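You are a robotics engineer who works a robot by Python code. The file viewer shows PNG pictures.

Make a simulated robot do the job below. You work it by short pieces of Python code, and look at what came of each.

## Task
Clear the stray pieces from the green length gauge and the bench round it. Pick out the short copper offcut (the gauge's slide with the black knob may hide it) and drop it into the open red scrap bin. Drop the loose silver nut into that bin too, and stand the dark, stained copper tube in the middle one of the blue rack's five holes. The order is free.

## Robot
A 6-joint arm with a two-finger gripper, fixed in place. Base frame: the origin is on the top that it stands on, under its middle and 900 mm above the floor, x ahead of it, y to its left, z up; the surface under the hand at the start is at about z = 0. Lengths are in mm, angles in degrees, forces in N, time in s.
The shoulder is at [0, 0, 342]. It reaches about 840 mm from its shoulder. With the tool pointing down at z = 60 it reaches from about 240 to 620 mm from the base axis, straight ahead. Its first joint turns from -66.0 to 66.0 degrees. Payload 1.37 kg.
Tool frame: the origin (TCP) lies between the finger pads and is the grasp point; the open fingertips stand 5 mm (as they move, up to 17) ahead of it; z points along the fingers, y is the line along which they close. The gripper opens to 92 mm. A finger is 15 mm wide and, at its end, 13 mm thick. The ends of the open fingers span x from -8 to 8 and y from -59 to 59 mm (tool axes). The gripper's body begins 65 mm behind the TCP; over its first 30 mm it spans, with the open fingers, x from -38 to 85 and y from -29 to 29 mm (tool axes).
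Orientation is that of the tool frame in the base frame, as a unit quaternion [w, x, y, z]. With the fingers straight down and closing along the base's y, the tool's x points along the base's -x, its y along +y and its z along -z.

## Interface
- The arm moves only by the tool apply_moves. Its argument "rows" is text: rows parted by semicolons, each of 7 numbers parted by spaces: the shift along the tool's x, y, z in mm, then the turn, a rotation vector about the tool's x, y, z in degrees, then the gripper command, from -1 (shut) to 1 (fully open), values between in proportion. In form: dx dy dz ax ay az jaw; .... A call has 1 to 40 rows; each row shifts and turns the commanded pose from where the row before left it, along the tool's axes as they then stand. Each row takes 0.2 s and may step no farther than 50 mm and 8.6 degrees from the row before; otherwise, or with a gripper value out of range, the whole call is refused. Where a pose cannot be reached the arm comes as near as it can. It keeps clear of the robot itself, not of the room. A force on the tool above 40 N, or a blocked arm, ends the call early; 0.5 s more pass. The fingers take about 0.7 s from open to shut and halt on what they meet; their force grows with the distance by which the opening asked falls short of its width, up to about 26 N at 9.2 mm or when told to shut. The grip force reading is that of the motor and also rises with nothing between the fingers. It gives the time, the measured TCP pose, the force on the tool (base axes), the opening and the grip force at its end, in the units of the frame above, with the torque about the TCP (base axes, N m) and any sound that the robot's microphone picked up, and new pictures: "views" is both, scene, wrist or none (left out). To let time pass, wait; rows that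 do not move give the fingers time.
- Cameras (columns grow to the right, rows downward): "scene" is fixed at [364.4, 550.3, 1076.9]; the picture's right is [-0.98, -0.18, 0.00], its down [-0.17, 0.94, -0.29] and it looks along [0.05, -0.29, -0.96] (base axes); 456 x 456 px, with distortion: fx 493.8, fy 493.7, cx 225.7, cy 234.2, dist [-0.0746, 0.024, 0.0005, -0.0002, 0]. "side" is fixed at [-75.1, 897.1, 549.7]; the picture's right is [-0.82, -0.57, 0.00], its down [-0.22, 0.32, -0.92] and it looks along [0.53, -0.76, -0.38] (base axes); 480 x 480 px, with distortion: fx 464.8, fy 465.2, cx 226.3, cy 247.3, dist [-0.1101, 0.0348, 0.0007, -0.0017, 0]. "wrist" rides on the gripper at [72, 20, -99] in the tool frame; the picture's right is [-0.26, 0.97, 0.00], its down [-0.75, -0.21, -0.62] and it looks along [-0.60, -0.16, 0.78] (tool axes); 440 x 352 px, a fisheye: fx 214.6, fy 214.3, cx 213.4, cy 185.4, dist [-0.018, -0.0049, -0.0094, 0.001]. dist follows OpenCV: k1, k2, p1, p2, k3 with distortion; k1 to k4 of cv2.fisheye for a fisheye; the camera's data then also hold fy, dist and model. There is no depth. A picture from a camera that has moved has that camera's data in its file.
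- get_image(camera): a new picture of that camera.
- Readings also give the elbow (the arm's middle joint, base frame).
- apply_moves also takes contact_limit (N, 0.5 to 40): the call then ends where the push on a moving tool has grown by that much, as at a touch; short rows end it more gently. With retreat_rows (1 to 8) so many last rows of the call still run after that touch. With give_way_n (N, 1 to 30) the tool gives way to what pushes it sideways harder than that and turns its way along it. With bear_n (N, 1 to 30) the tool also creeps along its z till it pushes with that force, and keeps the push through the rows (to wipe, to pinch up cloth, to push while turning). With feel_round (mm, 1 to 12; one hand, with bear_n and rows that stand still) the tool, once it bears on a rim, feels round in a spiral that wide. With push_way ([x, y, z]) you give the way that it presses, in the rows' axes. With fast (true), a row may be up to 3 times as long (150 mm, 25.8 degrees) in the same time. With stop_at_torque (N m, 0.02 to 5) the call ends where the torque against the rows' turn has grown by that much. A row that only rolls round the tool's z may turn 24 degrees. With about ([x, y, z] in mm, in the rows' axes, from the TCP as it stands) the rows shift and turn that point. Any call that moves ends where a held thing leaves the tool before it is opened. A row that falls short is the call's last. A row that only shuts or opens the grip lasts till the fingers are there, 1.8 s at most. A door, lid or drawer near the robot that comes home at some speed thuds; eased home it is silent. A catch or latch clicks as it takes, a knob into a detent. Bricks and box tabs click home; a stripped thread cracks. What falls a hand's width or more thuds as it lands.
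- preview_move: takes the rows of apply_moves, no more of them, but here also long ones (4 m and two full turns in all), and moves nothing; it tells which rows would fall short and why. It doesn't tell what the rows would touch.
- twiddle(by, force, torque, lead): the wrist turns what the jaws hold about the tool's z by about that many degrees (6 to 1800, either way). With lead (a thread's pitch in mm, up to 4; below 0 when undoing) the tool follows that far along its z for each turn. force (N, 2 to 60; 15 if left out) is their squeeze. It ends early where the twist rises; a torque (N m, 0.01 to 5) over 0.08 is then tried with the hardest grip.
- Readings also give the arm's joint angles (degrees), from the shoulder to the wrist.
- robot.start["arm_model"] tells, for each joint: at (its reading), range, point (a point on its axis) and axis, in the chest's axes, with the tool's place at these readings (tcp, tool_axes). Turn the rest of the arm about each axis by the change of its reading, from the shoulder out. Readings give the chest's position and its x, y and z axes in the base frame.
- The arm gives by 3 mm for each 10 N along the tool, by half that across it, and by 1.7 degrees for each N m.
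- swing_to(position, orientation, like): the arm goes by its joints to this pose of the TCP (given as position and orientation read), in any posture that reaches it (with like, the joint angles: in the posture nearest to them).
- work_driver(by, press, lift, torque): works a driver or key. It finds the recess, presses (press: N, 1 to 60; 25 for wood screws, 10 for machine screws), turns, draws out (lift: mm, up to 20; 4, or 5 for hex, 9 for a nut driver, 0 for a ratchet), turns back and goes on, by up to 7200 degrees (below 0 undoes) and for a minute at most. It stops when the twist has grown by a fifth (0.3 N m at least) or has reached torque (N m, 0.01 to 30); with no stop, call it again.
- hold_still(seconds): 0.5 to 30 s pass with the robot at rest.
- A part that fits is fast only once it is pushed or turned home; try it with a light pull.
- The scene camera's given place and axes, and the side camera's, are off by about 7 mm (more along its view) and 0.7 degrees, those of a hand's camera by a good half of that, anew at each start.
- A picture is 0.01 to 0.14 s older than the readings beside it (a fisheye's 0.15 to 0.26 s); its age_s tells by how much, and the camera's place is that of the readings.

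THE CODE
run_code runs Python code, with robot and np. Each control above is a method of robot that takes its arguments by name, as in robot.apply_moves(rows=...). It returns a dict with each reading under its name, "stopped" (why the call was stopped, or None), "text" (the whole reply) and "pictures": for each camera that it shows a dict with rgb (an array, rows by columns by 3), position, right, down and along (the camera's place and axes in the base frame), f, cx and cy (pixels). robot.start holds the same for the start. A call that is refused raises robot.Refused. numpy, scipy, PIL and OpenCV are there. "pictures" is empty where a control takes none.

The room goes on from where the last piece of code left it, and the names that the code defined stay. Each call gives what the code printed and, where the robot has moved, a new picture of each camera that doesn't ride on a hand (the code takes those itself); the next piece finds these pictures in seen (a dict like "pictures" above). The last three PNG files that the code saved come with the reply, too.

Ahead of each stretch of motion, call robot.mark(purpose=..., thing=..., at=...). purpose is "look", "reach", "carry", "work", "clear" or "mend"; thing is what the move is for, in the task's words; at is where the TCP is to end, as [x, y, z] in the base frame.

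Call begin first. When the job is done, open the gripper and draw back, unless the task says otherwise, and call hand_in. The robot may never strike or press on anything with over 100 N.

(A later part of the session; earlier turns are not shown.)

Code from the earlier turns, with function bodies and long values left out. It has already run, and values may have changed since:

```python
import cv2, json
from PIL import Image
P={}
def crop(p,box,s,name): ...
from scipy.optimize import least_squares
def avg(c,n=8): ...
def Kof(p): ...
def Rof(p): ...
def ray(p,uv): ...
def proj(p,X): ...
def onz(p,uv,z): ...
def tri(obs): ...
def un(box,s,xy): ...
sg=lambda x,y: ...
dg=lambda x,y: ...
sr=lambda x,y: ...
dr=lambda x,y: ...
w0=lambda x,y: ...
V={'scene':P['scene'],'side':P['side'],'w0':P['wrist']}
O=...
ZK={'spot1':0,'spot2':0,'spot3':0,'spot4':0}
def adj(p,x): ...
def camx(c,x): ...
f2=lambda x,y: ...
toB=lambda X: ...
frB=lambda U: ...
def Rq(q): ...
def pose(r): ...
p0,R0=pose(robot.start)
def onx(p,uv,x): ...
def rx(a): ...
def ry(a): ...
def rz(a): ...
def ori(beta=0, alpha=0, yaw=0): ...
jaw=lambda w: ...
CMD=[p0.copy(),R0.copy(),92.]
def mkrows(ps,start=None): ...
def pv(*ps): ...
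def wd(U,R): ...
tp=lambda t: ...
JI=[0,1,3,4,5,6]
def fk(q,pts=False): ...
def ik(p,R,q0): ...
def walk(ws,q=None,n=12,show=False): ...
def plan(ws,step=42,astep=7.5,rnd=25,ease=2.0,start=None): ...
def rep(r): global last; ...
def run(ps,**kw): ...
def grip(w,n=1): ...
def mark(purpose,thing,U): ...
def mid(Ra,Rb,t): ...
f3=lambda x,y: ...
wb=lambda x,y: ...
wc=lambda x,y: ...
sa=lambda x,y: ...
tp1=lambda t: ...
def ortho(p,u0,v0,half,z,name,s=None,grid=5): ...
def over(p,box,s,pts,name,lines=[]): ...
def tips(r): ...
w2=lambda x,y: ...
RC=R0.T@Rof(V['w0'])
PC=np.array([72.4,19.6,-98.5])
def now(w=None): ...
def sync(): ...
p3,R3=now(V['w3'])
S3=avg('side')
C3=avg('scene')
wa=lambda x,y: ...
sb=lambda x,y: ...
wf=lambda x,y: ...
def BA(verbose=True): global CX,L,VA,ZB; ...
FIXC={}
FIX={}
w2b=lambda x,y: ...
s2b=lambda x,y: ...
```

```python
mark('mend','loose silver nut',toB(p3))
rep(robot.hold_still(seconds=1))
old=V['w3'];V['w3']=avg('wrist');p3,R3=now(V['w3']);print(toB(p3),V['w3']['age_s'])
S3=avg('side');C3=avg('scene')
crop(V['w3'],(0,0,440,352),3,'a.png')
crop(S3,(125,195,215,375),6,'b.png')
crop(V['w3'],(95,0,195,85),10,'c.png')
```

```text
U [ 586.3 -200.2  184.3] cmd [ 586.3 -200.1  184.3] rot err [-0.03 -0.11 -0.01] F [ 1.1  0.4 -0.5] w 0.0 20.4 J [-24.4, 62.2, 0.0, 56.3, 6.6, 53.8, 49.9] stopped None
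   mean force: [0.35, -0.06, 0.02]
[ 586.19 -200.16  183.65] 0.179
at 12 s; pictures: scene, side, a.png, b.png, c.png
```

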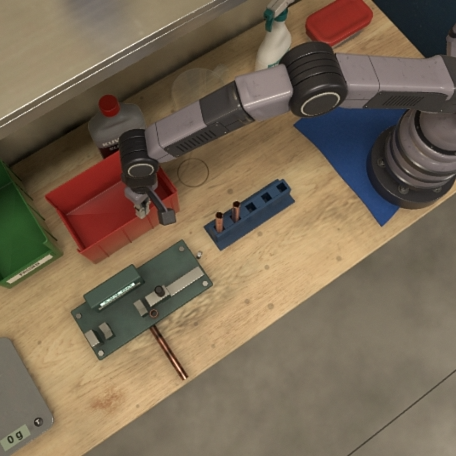

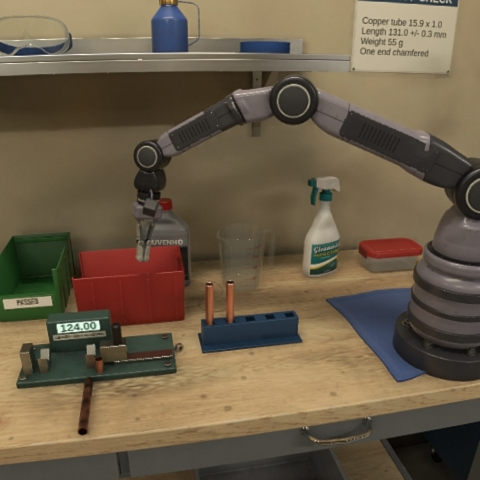

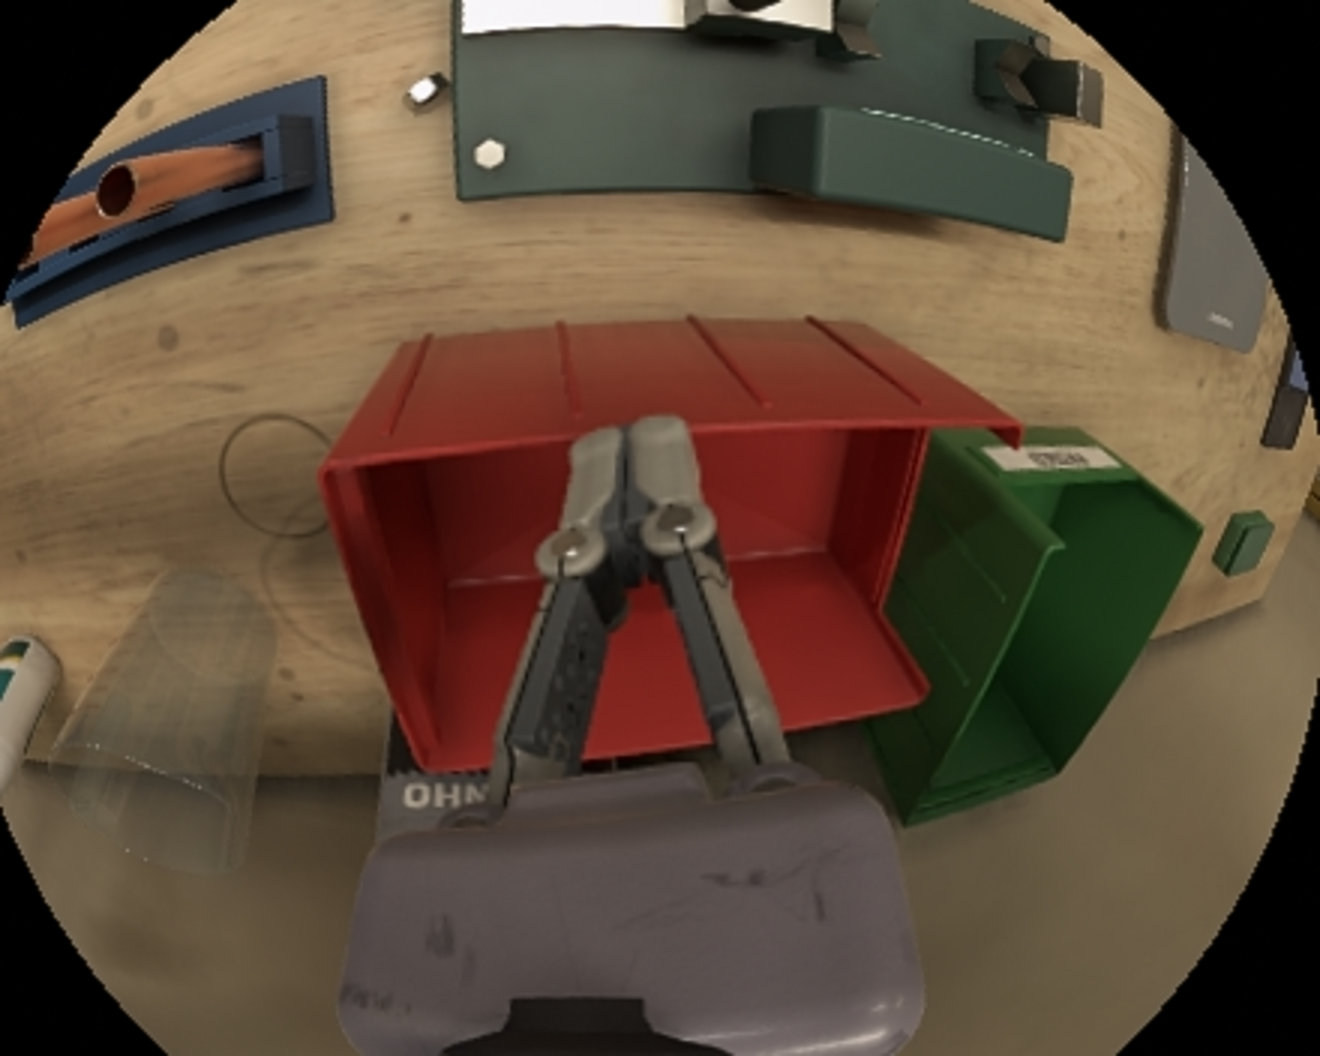

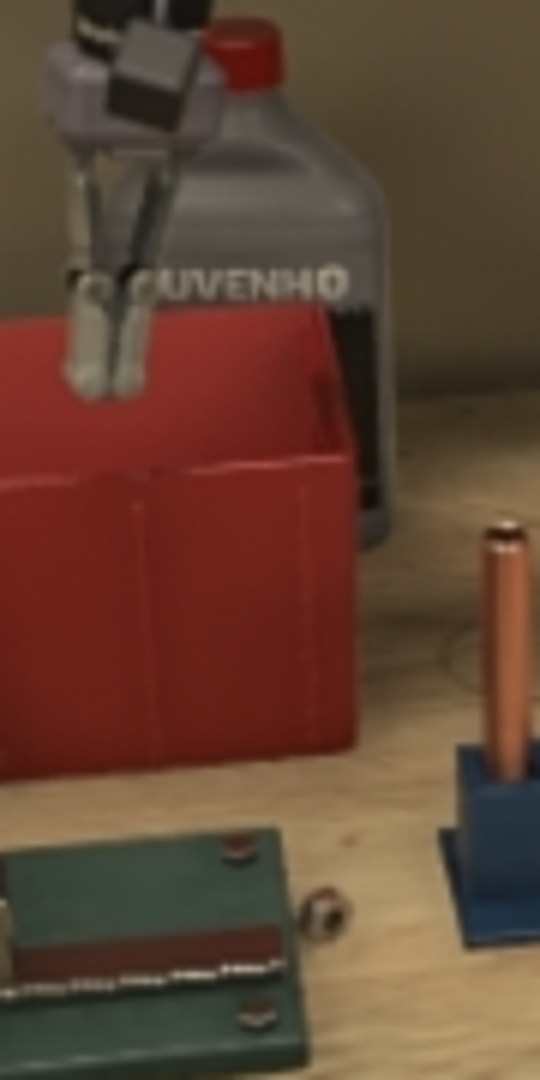

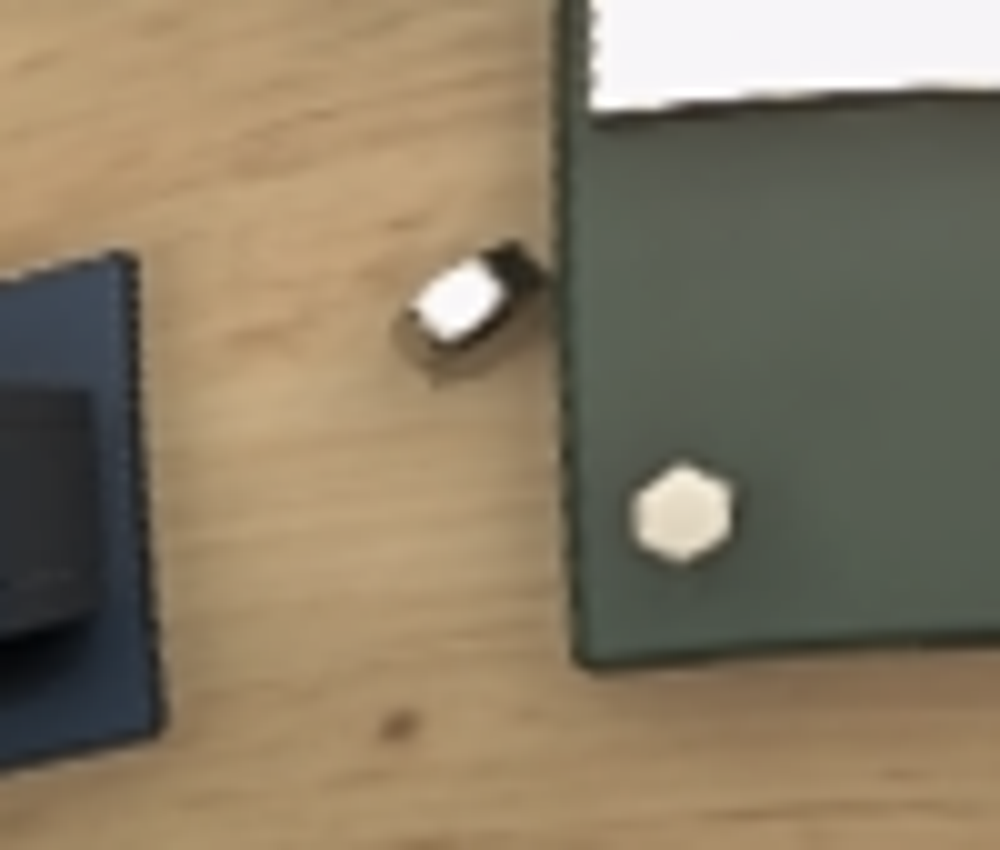

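```python
O['b_br']['w3']=wa(682,512);O['g_br']['w3']=wa(575,674);O['rk_fl']['w3']=wa(135,250);O['rk_bl']['w3']=wa(161,737);O['spot8']['w3']=wa(399,724)
O['spot2']['w3']=f3(168,337.5);O['t5']['w3']=f3(116,190);O['bin_fr']['w3']=f3(320,469)
O['nut2']={'w3':wa(458,301),'side':un((160,330),22,(422,305)),'scene':un((180,238),24,(463,395))}
BA(False)
for k in('nut2','g_br','t5','h3','off','v_fr','b_br','nut'):print(k,toB(L[k]))
for c,ks in dict(w1=('g1','g2','k1','k2'),w2=('k5',),w3=('g3','k3','k4')).items():
    p,R=now(V[c])
    for k in ks:print(k,(L[k]-p)@R)
ortho(VA['w3'],525,-106,22,toB(L['nut2'])[2],'a.png')
```

```text
[[15.07  2.41  4.94 -0.73  0.44 -0.35]
 [ 0.28 -1.9   9.18 -0.04  0.39 -0.11]
 [-0.44  4.44  3.61 -0.6  -0.02  0.12]
 [-0.51  0.8  -1.79  0.   -0.09  0.28]
 [-0.28  0.07  0.07 -0.04 -0.02 -0.03]
 [ 0.09  0.3  -0.21  0.01  0.   -0.03]
 [ 0.22 -0.4   0.38 -0.01  0.03  0.04]] bench z -2.5127384262443857 41.63785926614976
nut2 [ 527.52 -103.97   13.91]
g_br [ 538.95 -155.11    7.7 ]
t5 [ 462.66 -120.45  133.45]
h3 [ 379.03 -119.43   47.07]
off [678.55 -45.53  37.61]
v_fr [687.72 -53.73  42.42]
b_br [ 553.42 -135.49   16.19]
nut [ 588.65 -115.62   18.24]
g1 [  6.6  -21.01  21.2 ]
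g2 [ 6.34 17.02 21.9 ]
k1 [  8.45 -29.91 -17.91]
k2 [  9.39  26.57 -18.4 ]
k5 [  8.53  23.95 -16.55]
g3 [ 6.57 -1.72 24.34]
k3 [  8.4  -10.04 -15.7 ]
k4 [  8.02   7.73 -15.06]
at 12 s; pictures: a.png
```

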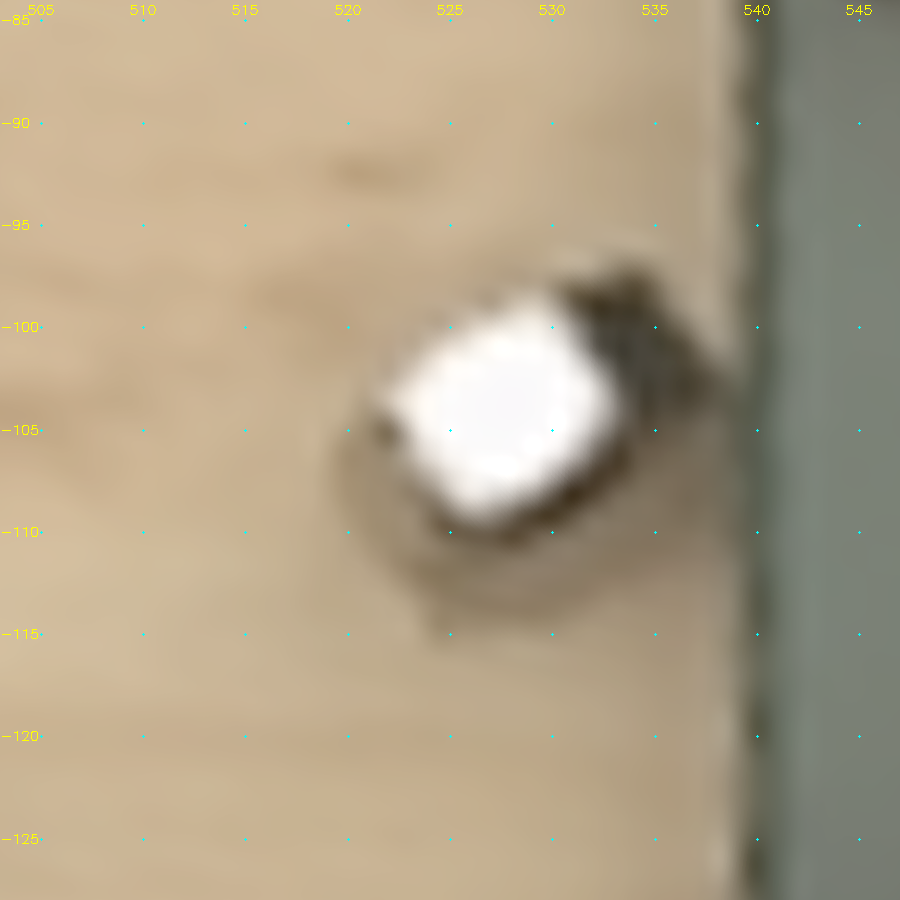

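```python
def intool(cam,uv,p,R,ax,val):
    o,d=ray(cam,uv);o=(o-p)@R;d=d@R;return o+d*(val-o[ax])/d[ax]
for xy,y in [((268,666),55),((270,472),58),((436,662),-50),((340,300),29)]: print(intool(VA['side'],un((300,0),9,xy),p0,R0,1,y))
for r in (last,):
    q=np.array(r['joint angles'])[JI];print(toB(fk(q)[0]),toB(r['position']))
print(toB(fk([-33.9,80.1,46.5,-.1,53.3,48.7])[0]))
def enh(p,box,s,name,g=.6):
    a=p['rgb'][box[1]:box[3],box[0]:box[2]].astype(np.float32)/255
    a=cv2.resize(a,None,fx=s,fy=s,interpolation=cv2.INTER_LANCZOS4).clip(0,1)**g
    a=(a-a.min())/(a.max()-a.min());Image.fromarray((a*255).astype(np.uint8)).save(name)
enh(P['side'],(318,40,362,82),22,'a.png');enh(S3,(128,232,160,268),26,'b.png');enh(P['wrist'],(100,168,155,238),14,'c.png')
```

```text
[ 0.03 55.    6.5 ]
[ -1.28  58.   -33.08]
[ -0.93 -50.     7.48]
[  0.17  29.   -68.82]
[ 585.68 -201.79  183.48] [ 586.26 -200.18  184.3 ]
[ 590.79 -116.89   36.36]
at 12 s; pictures: a.png, b.png, c.png
```

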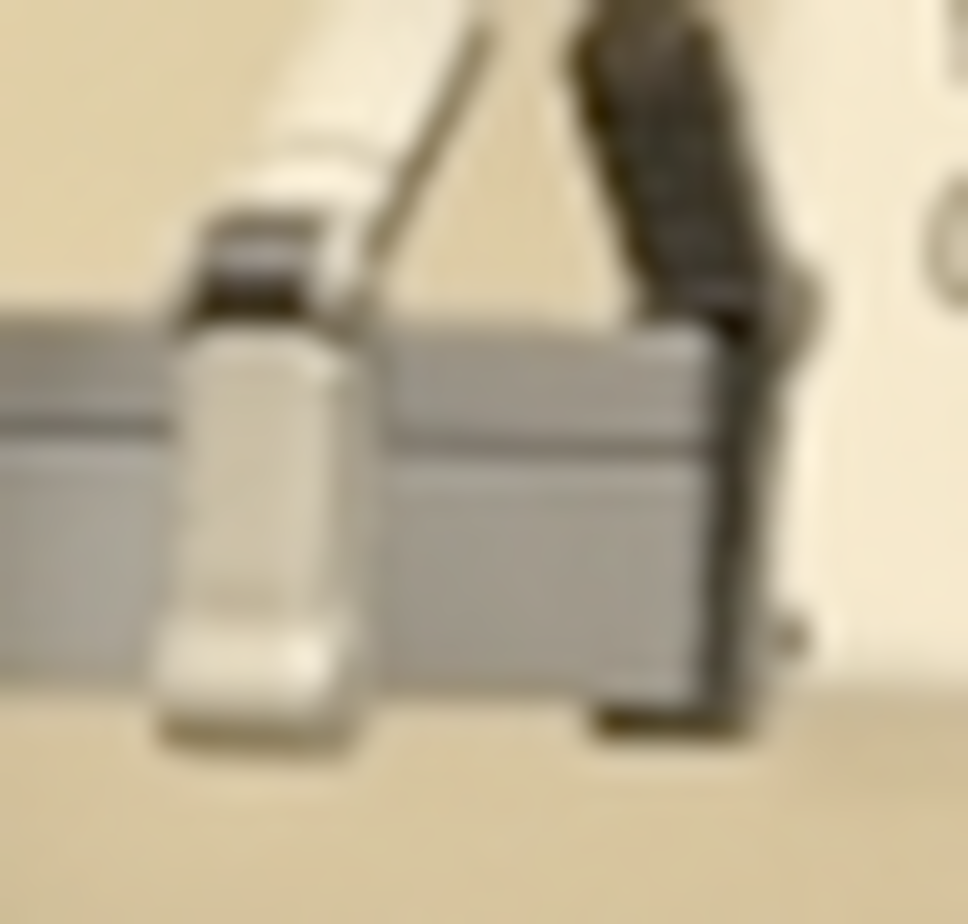

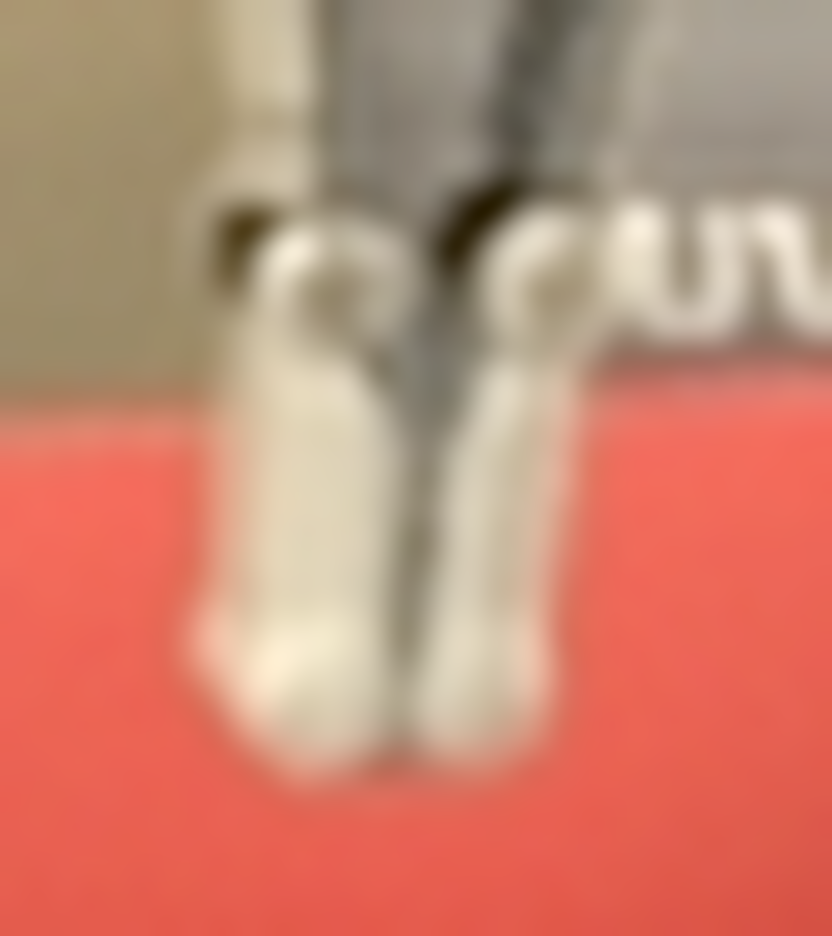

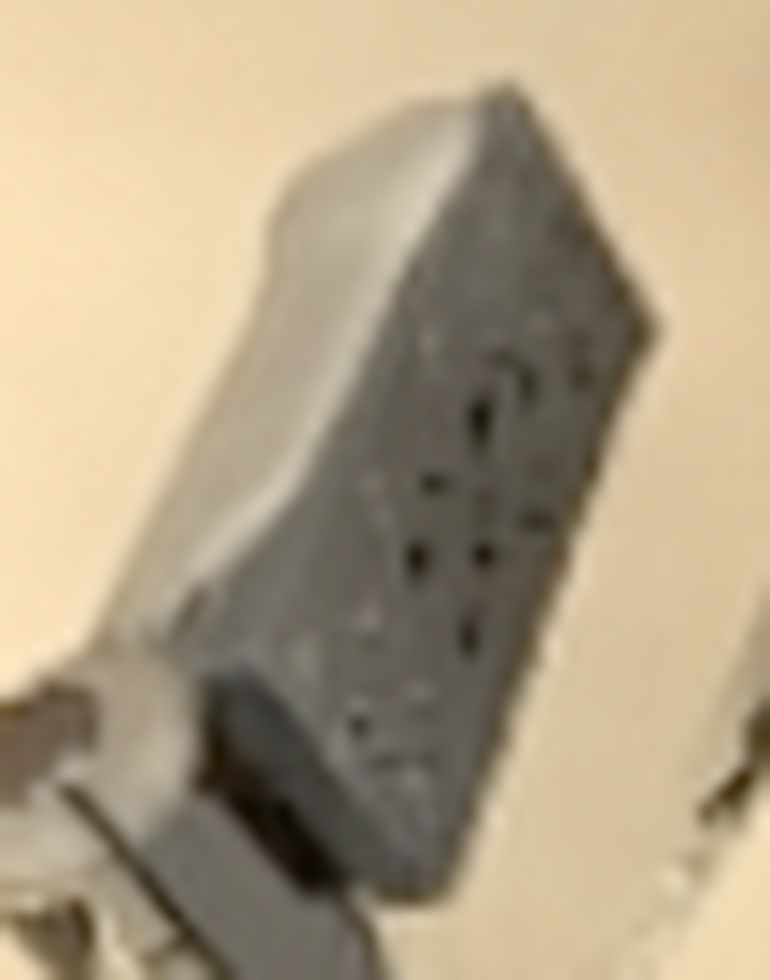

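```python
FIXC={};FIX={}
for k,c,t,sg_ in [('g1','w1',[7.5,-18.8,20],[.5,.4,2]),('g2','w1',[7.5,18.8,20],[.5,.4,2]),('g3','w3',[7.5,0,22.3],[.5,.4,.7])]:
    p,R=now(V[c]);FIX[k]=(p+R@t,.6 if k=='g3' else np.array([.5,.5,2]));FIXC[k]=c
for k,uv,t in [('fL1',un((85,165),8,(412,68)),[7.5,-46.3,5]),('fL2',un((85,165),8,(498,208)),[-7.5,-46.3,5]),('fR1',un((260,125),7,(200,95)),[7.5,46.3,5])]:
    p,R=now(V['w0']);O[k]={'w0':uv};FIX[k]=(p+R@t,1.);FIXC[k]='w0'
BA(False)
for k in('nut2','g_br','g_fr','t5','t4','h3','off','v_fr','sl_fl','knob','b_br','nut','tube_f'):print(k,toB(L[k]))
for c,ks in dict(w0=('fL1','fL2','fR1'),w1=('g1','g2','k1','k2'),w2=('k5',),w3=('g3','k3','k4')).items():
    p,R=now(V[c])
    for k in ks:print(k,(L[k]-p)@R)
WT=dict(V['w3']);WT['position']=PC.copy();WT['right'],WT['down'],WT['along']=RC.T;WT=adj(WT,CX[12:]);print(WT['position'])
I3=np.eye(3);Z3=np.zeros(3)
for z in(14,16,18):print('nut in hand',intool(WT,w2b(497,273),Z3,I3,2,z))
for uv in [w2b(385,222),w2b(585,180),w2b(312,232),w2b(658,160),wf(433,165),wb(283,352),wb(688,252),O['fL1']['w0'],O['fR1']['w0']]:print('pad corner',intool(WT,uv,Z3,I3,0,7.5))
for uv in [w2b(370,350),wb(332,470),O['fL2']['w0']]:print('rear',intool(WT,uv,Z3,I3,0,-7.5))
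```

```text
[[14.83  3.25  4.38 -0.74  0.42 -0.37]
 [-0.24 -2.    8.36 -0.03  0.35 -0.09]
 [ 0.94  4.1   2.45 -0.61  0.    0.1 ]
 [-0.33  1.05 -1.26 -0.04 -0.08  0.3 ]
 [-0.67 -0.03 -0.11 -0.03 -0.04 -0.03]
 [ 0.15  0.74 -0.08 -0.    0.   -0.02]
 [ 0.2  -0.56  0.56 -0.    0.03  0.03]] bench z -1.5549238662300753 42.87175199041171
nut2 [ 528.84 -103.07   14.93]
g_br [ 540.3  -154.15    8.77]
g_fr [540.8  -30.83   9.36]
t5 [ 464.03 -119.56  134.28]
t4 [ 422.44 -120.19  133.96]
h3 [ 380.46 -118.58   47.98]
off [679.69 -44.61  38.61]
v_fr [688.85 -52.8   43.4 ]
sl_fl [676.45 -56.95  54.87]
knob [644.87 -68.98  93.22]
b_br [ 554.75 -134.54   17.2 ]
nut [ 589.93 -114.65   19.28]
tube_f [700.   101.14   7.1 ]
fL1 [  8.06 -47.17   3.31]
fL2 [ -7.08 -46.94   3.4 ]
fR1 [ 7.08 46.18  3.04]
g1 [  7.71 -19.6   19.98]
g2 [ 7.65 18.25 20.35]
k1 [  9.38 -28.58 -18.79]
k2 [ 10.5   27.81 -19.48]
k5 [  8.77  25.5  -17.6 ]
g3 [ 7.52  0.06 23.17]
k3 [  9.19  -8.32 -16.45]
k4 [  8.82   9.39 -15.81]
[ 67.58  19.27 -99.15]
nut in hand [ 2.85  0.28 14.  ]
nut in hand [ 1.71 -0.05 16.  ]
nut in hand [ 0.56 -0.39 18.  ]
pad corner [ 7.5  -8.94 19.73]
pad corner [ 7.5   9.55 18.43]
pad corner [  7.5  -16.18  21.5 ]
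pad corner [ 7.5  16.17 19.03]
pad corner [ 7.5  -0.27 22.38]
pad corner [  7.5  -18.85  20.03]
pad corner [ 7.5  19.   20.22]
pad corner [  7.5  -47.1    5.41]
pad corner [ 7.5  46.51  4.38]
rear [ -7.5  -15.63  23.17]
rear [ -7.5  -19.5   22.11]
rear [ -7.5  -46.58   5.22]
at 12 s; pictures: none, as the robot has not moved
```

```python
TIP=22.5
def tips(r=None,w=None):
    p,R=now(w);h=(r or last)['grip_width']/2
    return [np.array([p+R@[x,s*y,TIP] for x,y in[(7.5,h),(7.5,h+13),(-7.5,h+13),(-7.5,h),(7.5,h)]]) for s in(1,-1)]
def sync():
    CMD[0]=(now()[0]+pose(last)[0])/2;print('now',toB(CMD[0]))
sync();Rn=ori(0,0,-80)
mark('mend','loose silver nut',(527,-103.3,24))
run(plan([((530,-106,95),mid(CMD[1],Rn,.9),20),((527,-103.3,50),Rn,20)],astep=8.2,rnd=20));sync()
V['w4']=avg('wrist');W=adj(V['w4'],CX[12:])
over(W,(0,0,440,352),3,[L[k] for k in('nut2','b_br','b_fr','g_br','g_fr','rk_fl','rk_bl','spot8','spot5')],'a.png',tips())
ortho(W,525,-106,25,15,'b.png')
```

```text
now [ 586.23 -200.17  183.97]
U [ 526.  -103.9   50. ] cmd [ 527.  -103.3   50. ] rot err [ 0.11 -0.2  -0.03] F [0.  0.8 0.9] w 18.4 0.0 J [-33.9, 67.7, 0.0, 75.3, -0.1, 37.1, 159.0] stopped None
   joints allow a turn about the tool's z of: [10.0, -330.0]
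now [ 527.01 -103.62   49.27]
at 15 s; pictures: scene, side, a.png, b.png
```

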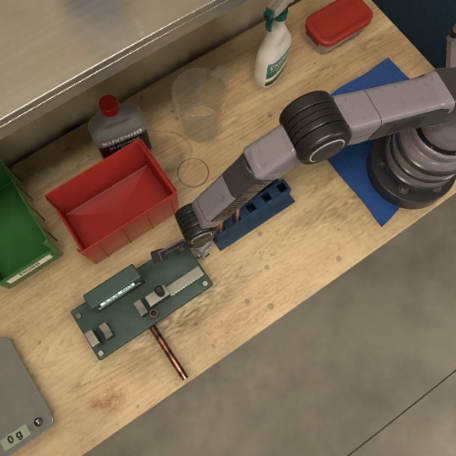

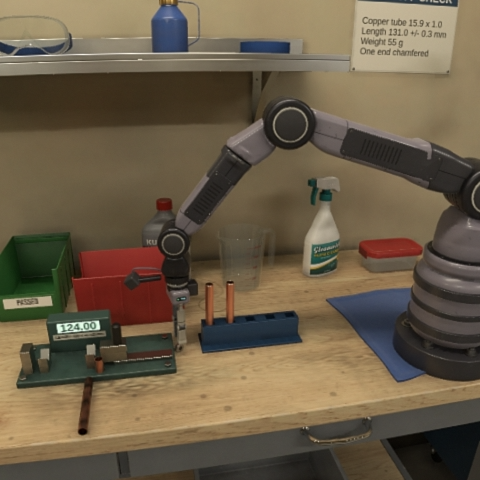

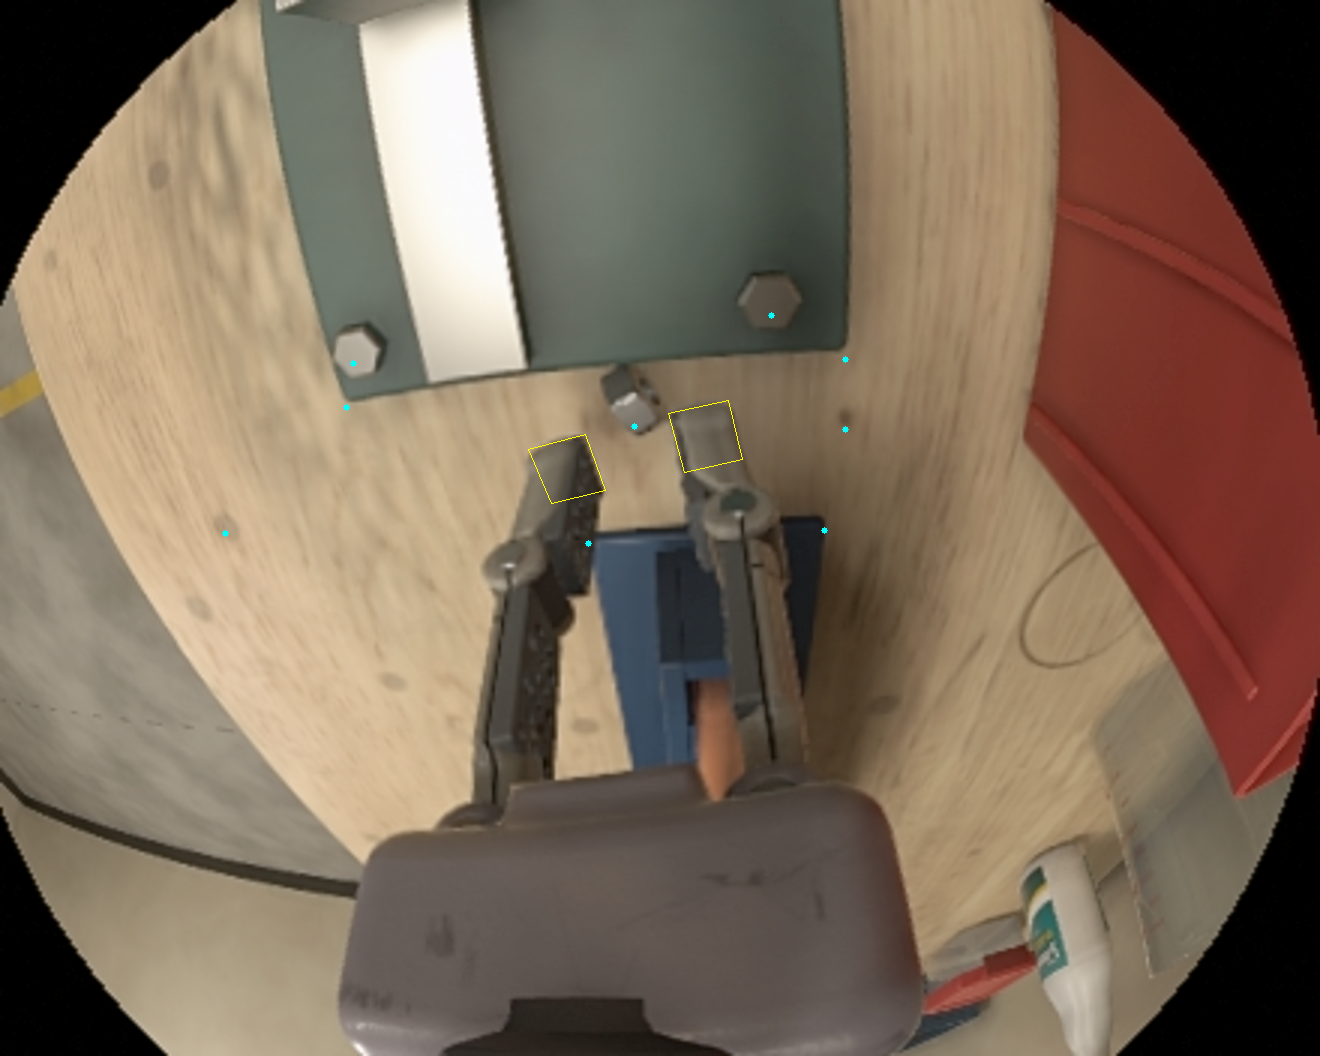

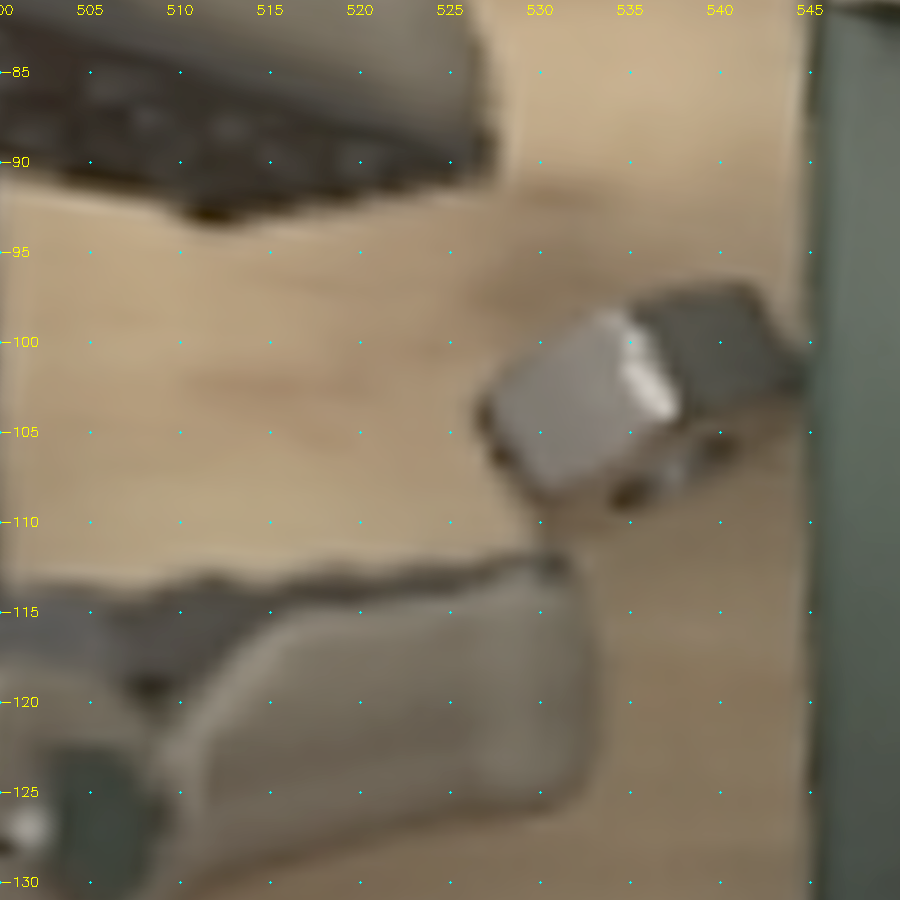

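```python
old=V['w4'];rep(robot.hold_still(seconds=.5));V['w4']=avg('wrist');sync()
g=lambda p:cv2.cvtColor(p['rgb'],cv2.COLOR_RGB2GRAY)
pts=dict(nut2=(634,413),b_br=(771,301),b_fr=(356,354),g_br=(847,350),g_fr=(349,403),rk_bl=(826,517),spot8=(845,417),spot5=(226,527),spot3=(159,174),spot4=(50,260),spot6=(199,606),spot1=(585,725),spot2=(883,705))
a=np.array([f3(*v) for v in pts.values()],np.float32)
b,st,_=cv2.calcOpticalFlowPyrLK(g(old),g(V['w4']),a,None,winSize=(13,13));print((b-a).T)
for k,uv in zip(pts,b):O[k]['w4']=tuple(map(float,uv))
BA(False)
def show(*ks):
    for k in ks: print(k,toB(L[k]).round(1),{c:round(float(np.linalg.norm(proj(VA[c],L[k])[0]-uv)),1) for c,uv in O[k].items()})
show('nut2','g_br','g_fr','t5','t4','h3','off','v_fr','sl_fl','knob','b_br','b_fr','nut','tube_f','spot3','spot6')
ortho(VA['w4'],525,-106,25,toB(L['nut2'])[2],'a.png')
S=dict(VA['side']);S['rgb']=avg('side')['rgb']
over(S,(150,295,215,370),12,[L[k] for k in('nut2','b_br','b_fr')],'b.png',tips())
```

```text
U [ 526.  -104.3   50. ] cmd [ 527.  -103.6   49.3] rot err [ 0.21 -0.15 -0.18] F [0.3 0.4 0.4] w 18.4 0.0 J [-33.9, 67.7, 0.0, 75.3, -0.1, 37.1, 158.9] stopped None
   mean force: [-0.08, -0.09, -0.36]
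now [ 527.   -103.99   49.29]
[[-0.19  0.4  -1.15  0.7  -1.12  0.56  0.63 -0.76 -1.4  -0.85 -0.6  -0.23  0.97]
 [ 0.98 -0.05  1.07  0.85  1.15  1.05  0.72  1.07  0.49  1.25  1.09  1.14  1.26]]
[[15.09  2.34  5.63 -0.8   0.37 -0.37]
 [ 0.25 -1.91  9.63 -0.05  0.29 -0.03]
 [ 1.    4.33  3.05 -0.54 -0.01  0.2 ]
 [-0.25  0.99 -0.84 -0.08 -0.05  0.23]
 [-0.34 -0.07 -0.14 -0.01 -0.   -0.1 ]
 [ 0.4   0.76  0.09  0.    0.09 -0.09]
 [ 0.41 -0.44  0.75 -0.03  0.04  0.05]
 [-0.11  0.92  0.26 -0.03 -0.13  0.2 ]] bench z -1.8495265833660428 57.78948588847513
nut2 [ 529.6 -103.2   14.2] {'w3': 0.4, 'side': 0.4, 'scene': 0.2, 'w4': 0.2}
g_br [ 540.7 -154.8    9. ] {'scene': 0.4, 'side': 0.2, 'w0': 0.8, 'w3': 0.3, 'w4': 0.3}
g_fr [541.1 -31.1   9.5] {'scene': 0.5, 'side': 0.1, 'w0': 0.8, 'w1': 0.4, 'w4': 1.1}
t5 [ 464.5 -120.   133.7] {'scene': 0.1, 'side': 0.3, 'w0': 0.3, 'w1': 0.2, 'w3': 0.1}
t4 [ 422.9 -120.6  133.4] {'scene': 0.4, 'side': 0.4, 'w0': 0.3, 'w1': 0.3}
h3 [ 381.1 -118.9   47.5] {'scene': 0.4, 'side': 0.2, 'w0': 0.4, 'w1': 0.5}
off [680.1 -45.   38.5] {'scene': 0.2, 'side': 0.4, 'w1': 0.1, 'w2': 0.1}
v_fr [689.2 -53.2  43.2] {'scene': 0.2, 'side': 0.4, 'w1': 0.1}
sl_fl [676.8 -57.3  54.7] {'scene': 0.3, 'side': 0.4, 'w1': 0.2, 'w2': 0.1}
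knob [645.2 -69.4  92.9] {'scene': 0.5, 'side': 0.6, 'w1': 0.2}
b_br [ 555.6 -135.1   16.3] {'scene': 0.1, 'side': 0.2, 'w0': 0.4, 'w2': 0.5, 'w3': 0.3, 'w4': 0.9}
b_fr [555.3 -41.   16.9] {'scene': 0.0, 'side': 0.3, 'w0': 0.1, 'w1': 0.2, 'w2': 0.1, 'w4': 0.2}
nut [ 590.4 -114.8   19.2] {'scene': 0.1, 'side': 0.1, 'w0': 0.2, 'w1': 0.3, 'w2': 0.3}
tube_f [700.3 100.7   7.1] {'scene': 0.2, 'side': 0.1, 'w0': 0.5}
spot3 [619.4  17.8  -1.8] {'scene': 0.3, 'side': 0.5, 'w4': 0.2}
spot6 [464.2  78.8  -2.3] {'scene': 0.6, 'side': 0.3, 'w0': 0.3, 'w4': 0.2}
at 16 s; pictures: scene, side, a.png, b.png
```

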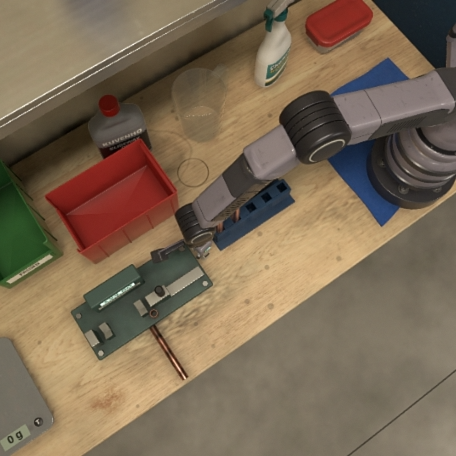

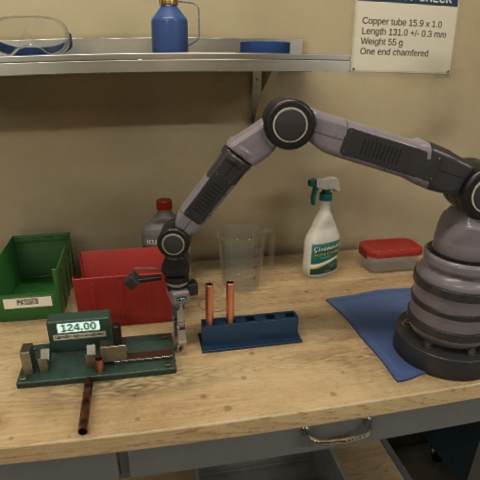

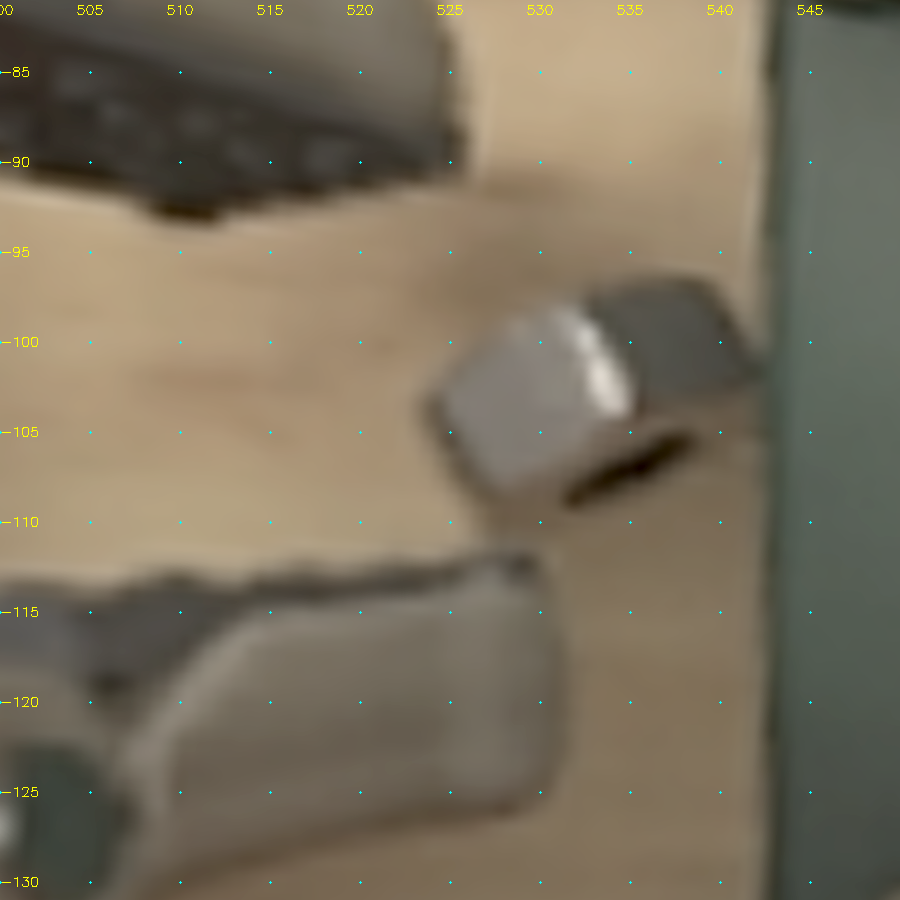

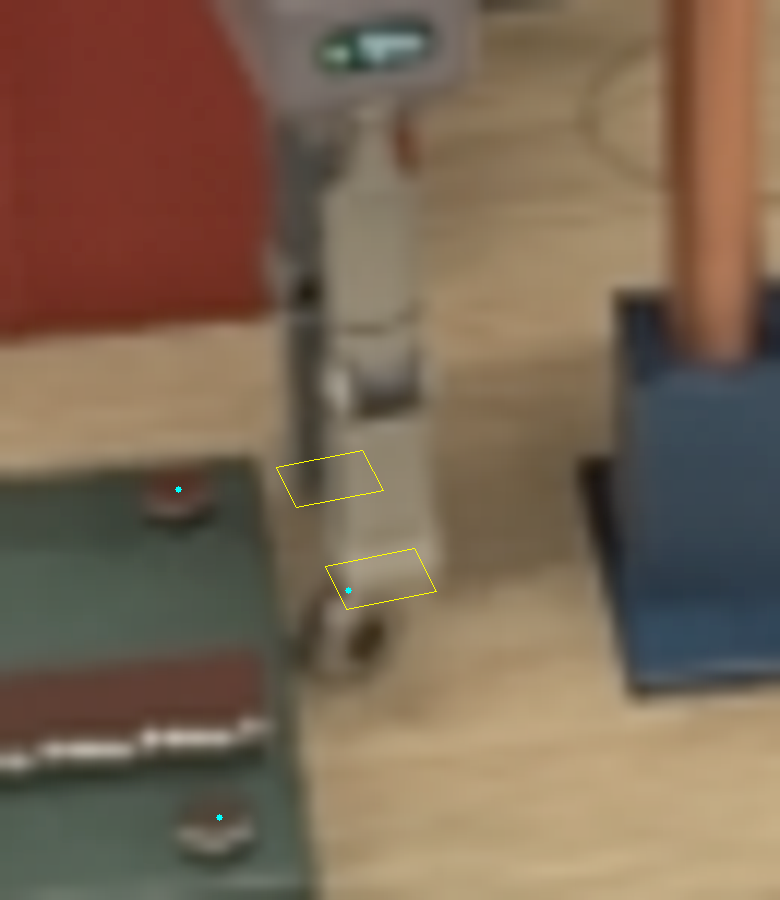

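```python
Rn=ori(0,0,-77)
r=run(plan([((527.2,-103.5,25.5),Rn,18.4)],step=5,ease=0),contact_limit=6);sync()
if not r['stopped']:
    Rn=ori(0,0,-74)
    run([(CMD[0],ori(0,0,-76),11),(CMD[0]+frB((.5,0,0)),Rn,2.5)]);grip(2.5);sync()
crop(avg('wrist',3),(140,105,290,225),7,'a.png');crop(avg('side',3),(150,295,215,370),12,'b.png')
```

```text
U [ 527.1 -104.2   24.8] cmd [ 527.2 -103.5   25.5] rot err [-0.16  0.04 -0.15] F [-0.6  0.7  1.5] w 18.4 0.0 J [-34.0, 71.0, 0.0, 73.4, -0.3, 35.7, 156.1] stopped None
   joints allow a turn about the tool's z of: [10.0, -320.0]
now [ 527.   -103.19   24.56]
U [ 527.2 -104.5   25.3] cmd [ 527.5 -103.2   24.6] rot err [-0.2  -0.12  0.23] F [-2.7 -1.3  0.7] w 8.2 12.9 J [-34.0, 71.1, 0.0, 72.9, -0.3, 36.1, 153.5] stopped None
   joints allow a turn about the tool's z of: [20.0, -320.0]
U [ 527.  -104.3   25.3] cmd [ 527.5 -103.2   24.6] rot err [ 0.22 -0.14 -0.18] F [-2.3 -1.6  0.4] w 8.2 15.2 J [-33.8, 71.1, 0.0, 73.1, 0.3, 35.9, 152.4] stopped None
   mean force: [-0.75, -2.76, 0.82]
   joints allow a turn about the tool's z of: [20.0, -320.0]
now [ 527.07 -103.65   25.21]
at 18 s; pictures: scene, side, a.png, b.png
```

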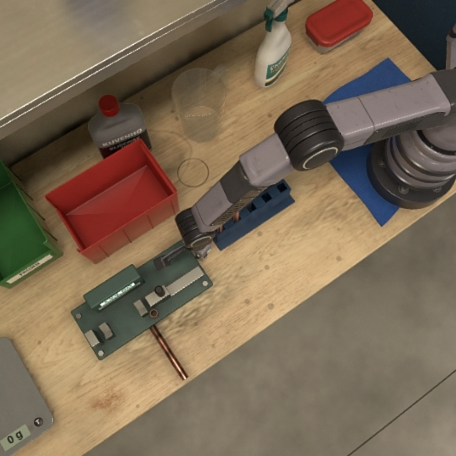

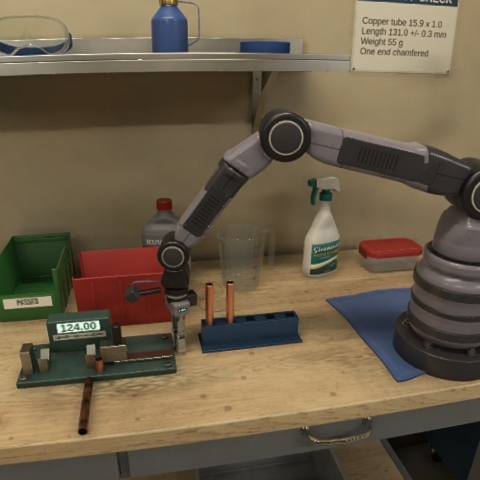

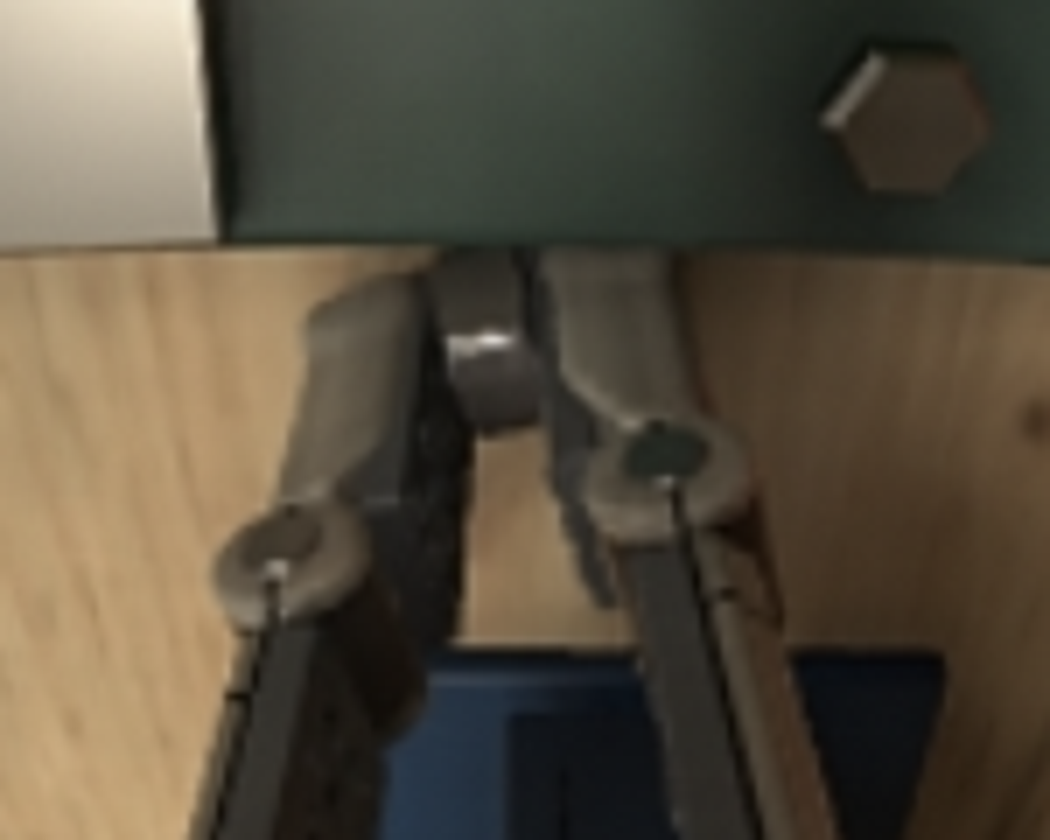

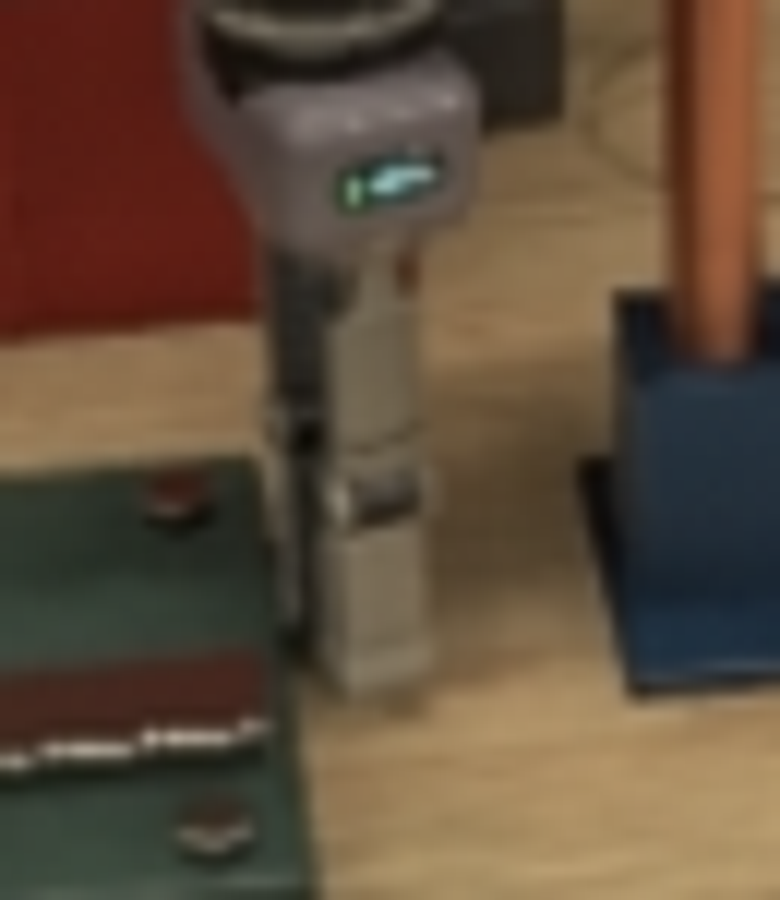

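```python
Rb=ori(12,0,-10);print(wd((575,-285,78),Rb))
mark('carry','loose silver nut',(575,-285,78))
ps=plan([((526,-104,70),Rn,2.5),((545,-140,180),mid(Rn,Rb,.35),2.5),((570,-285,180),mid(Rn,Rb,.9),2.5),((575,-285,78),Rb,2.5)],step=32,rnd=22)
print([toB(p).round().tolist() for p,_,_ in ps])
run(ps);sync()
crop(avg('wrist',3),(0,0,440,352),2,'a.png')
```

```text
608.2271887202036
[[527.0, -104.0, 36.0], [527.0, -106.0, 62.0], [530.0, -112.0, 92.0], [535.0, -121.0, 121.0], [540.0, -131.0, 150.0], [545.0, -145.0, 172.0], [550.0, -170.0, 179.0], [555.0, -199.0, 180.0], [560.0, -228.0, 180.0], [565.0, -257.0, 179.0], [569.0, -278.0, 170.0], [572.0, -284.0, 146.0], [573.0, -285.0, 115.0], [574.0, -285.0, 89.0], [575.0, -285.0, 78.0]]
U [ 576.6 -285.7   78.9] cmd [ 575. -285.   78.] rot err [-0.28  0.03  0.14] F [-0.8  0.6  0.1] w 8.2 15.3 J [-17.6, 75.4, 0.0, 49.1, 5.2, 44.0, 69.4] stopped None
   joints allow a turn about the tool's z of: [100.0, -240.0]
now [ 576.02 -285.02   78.82]
at 22 s; pictures: scene, side, a.png
```

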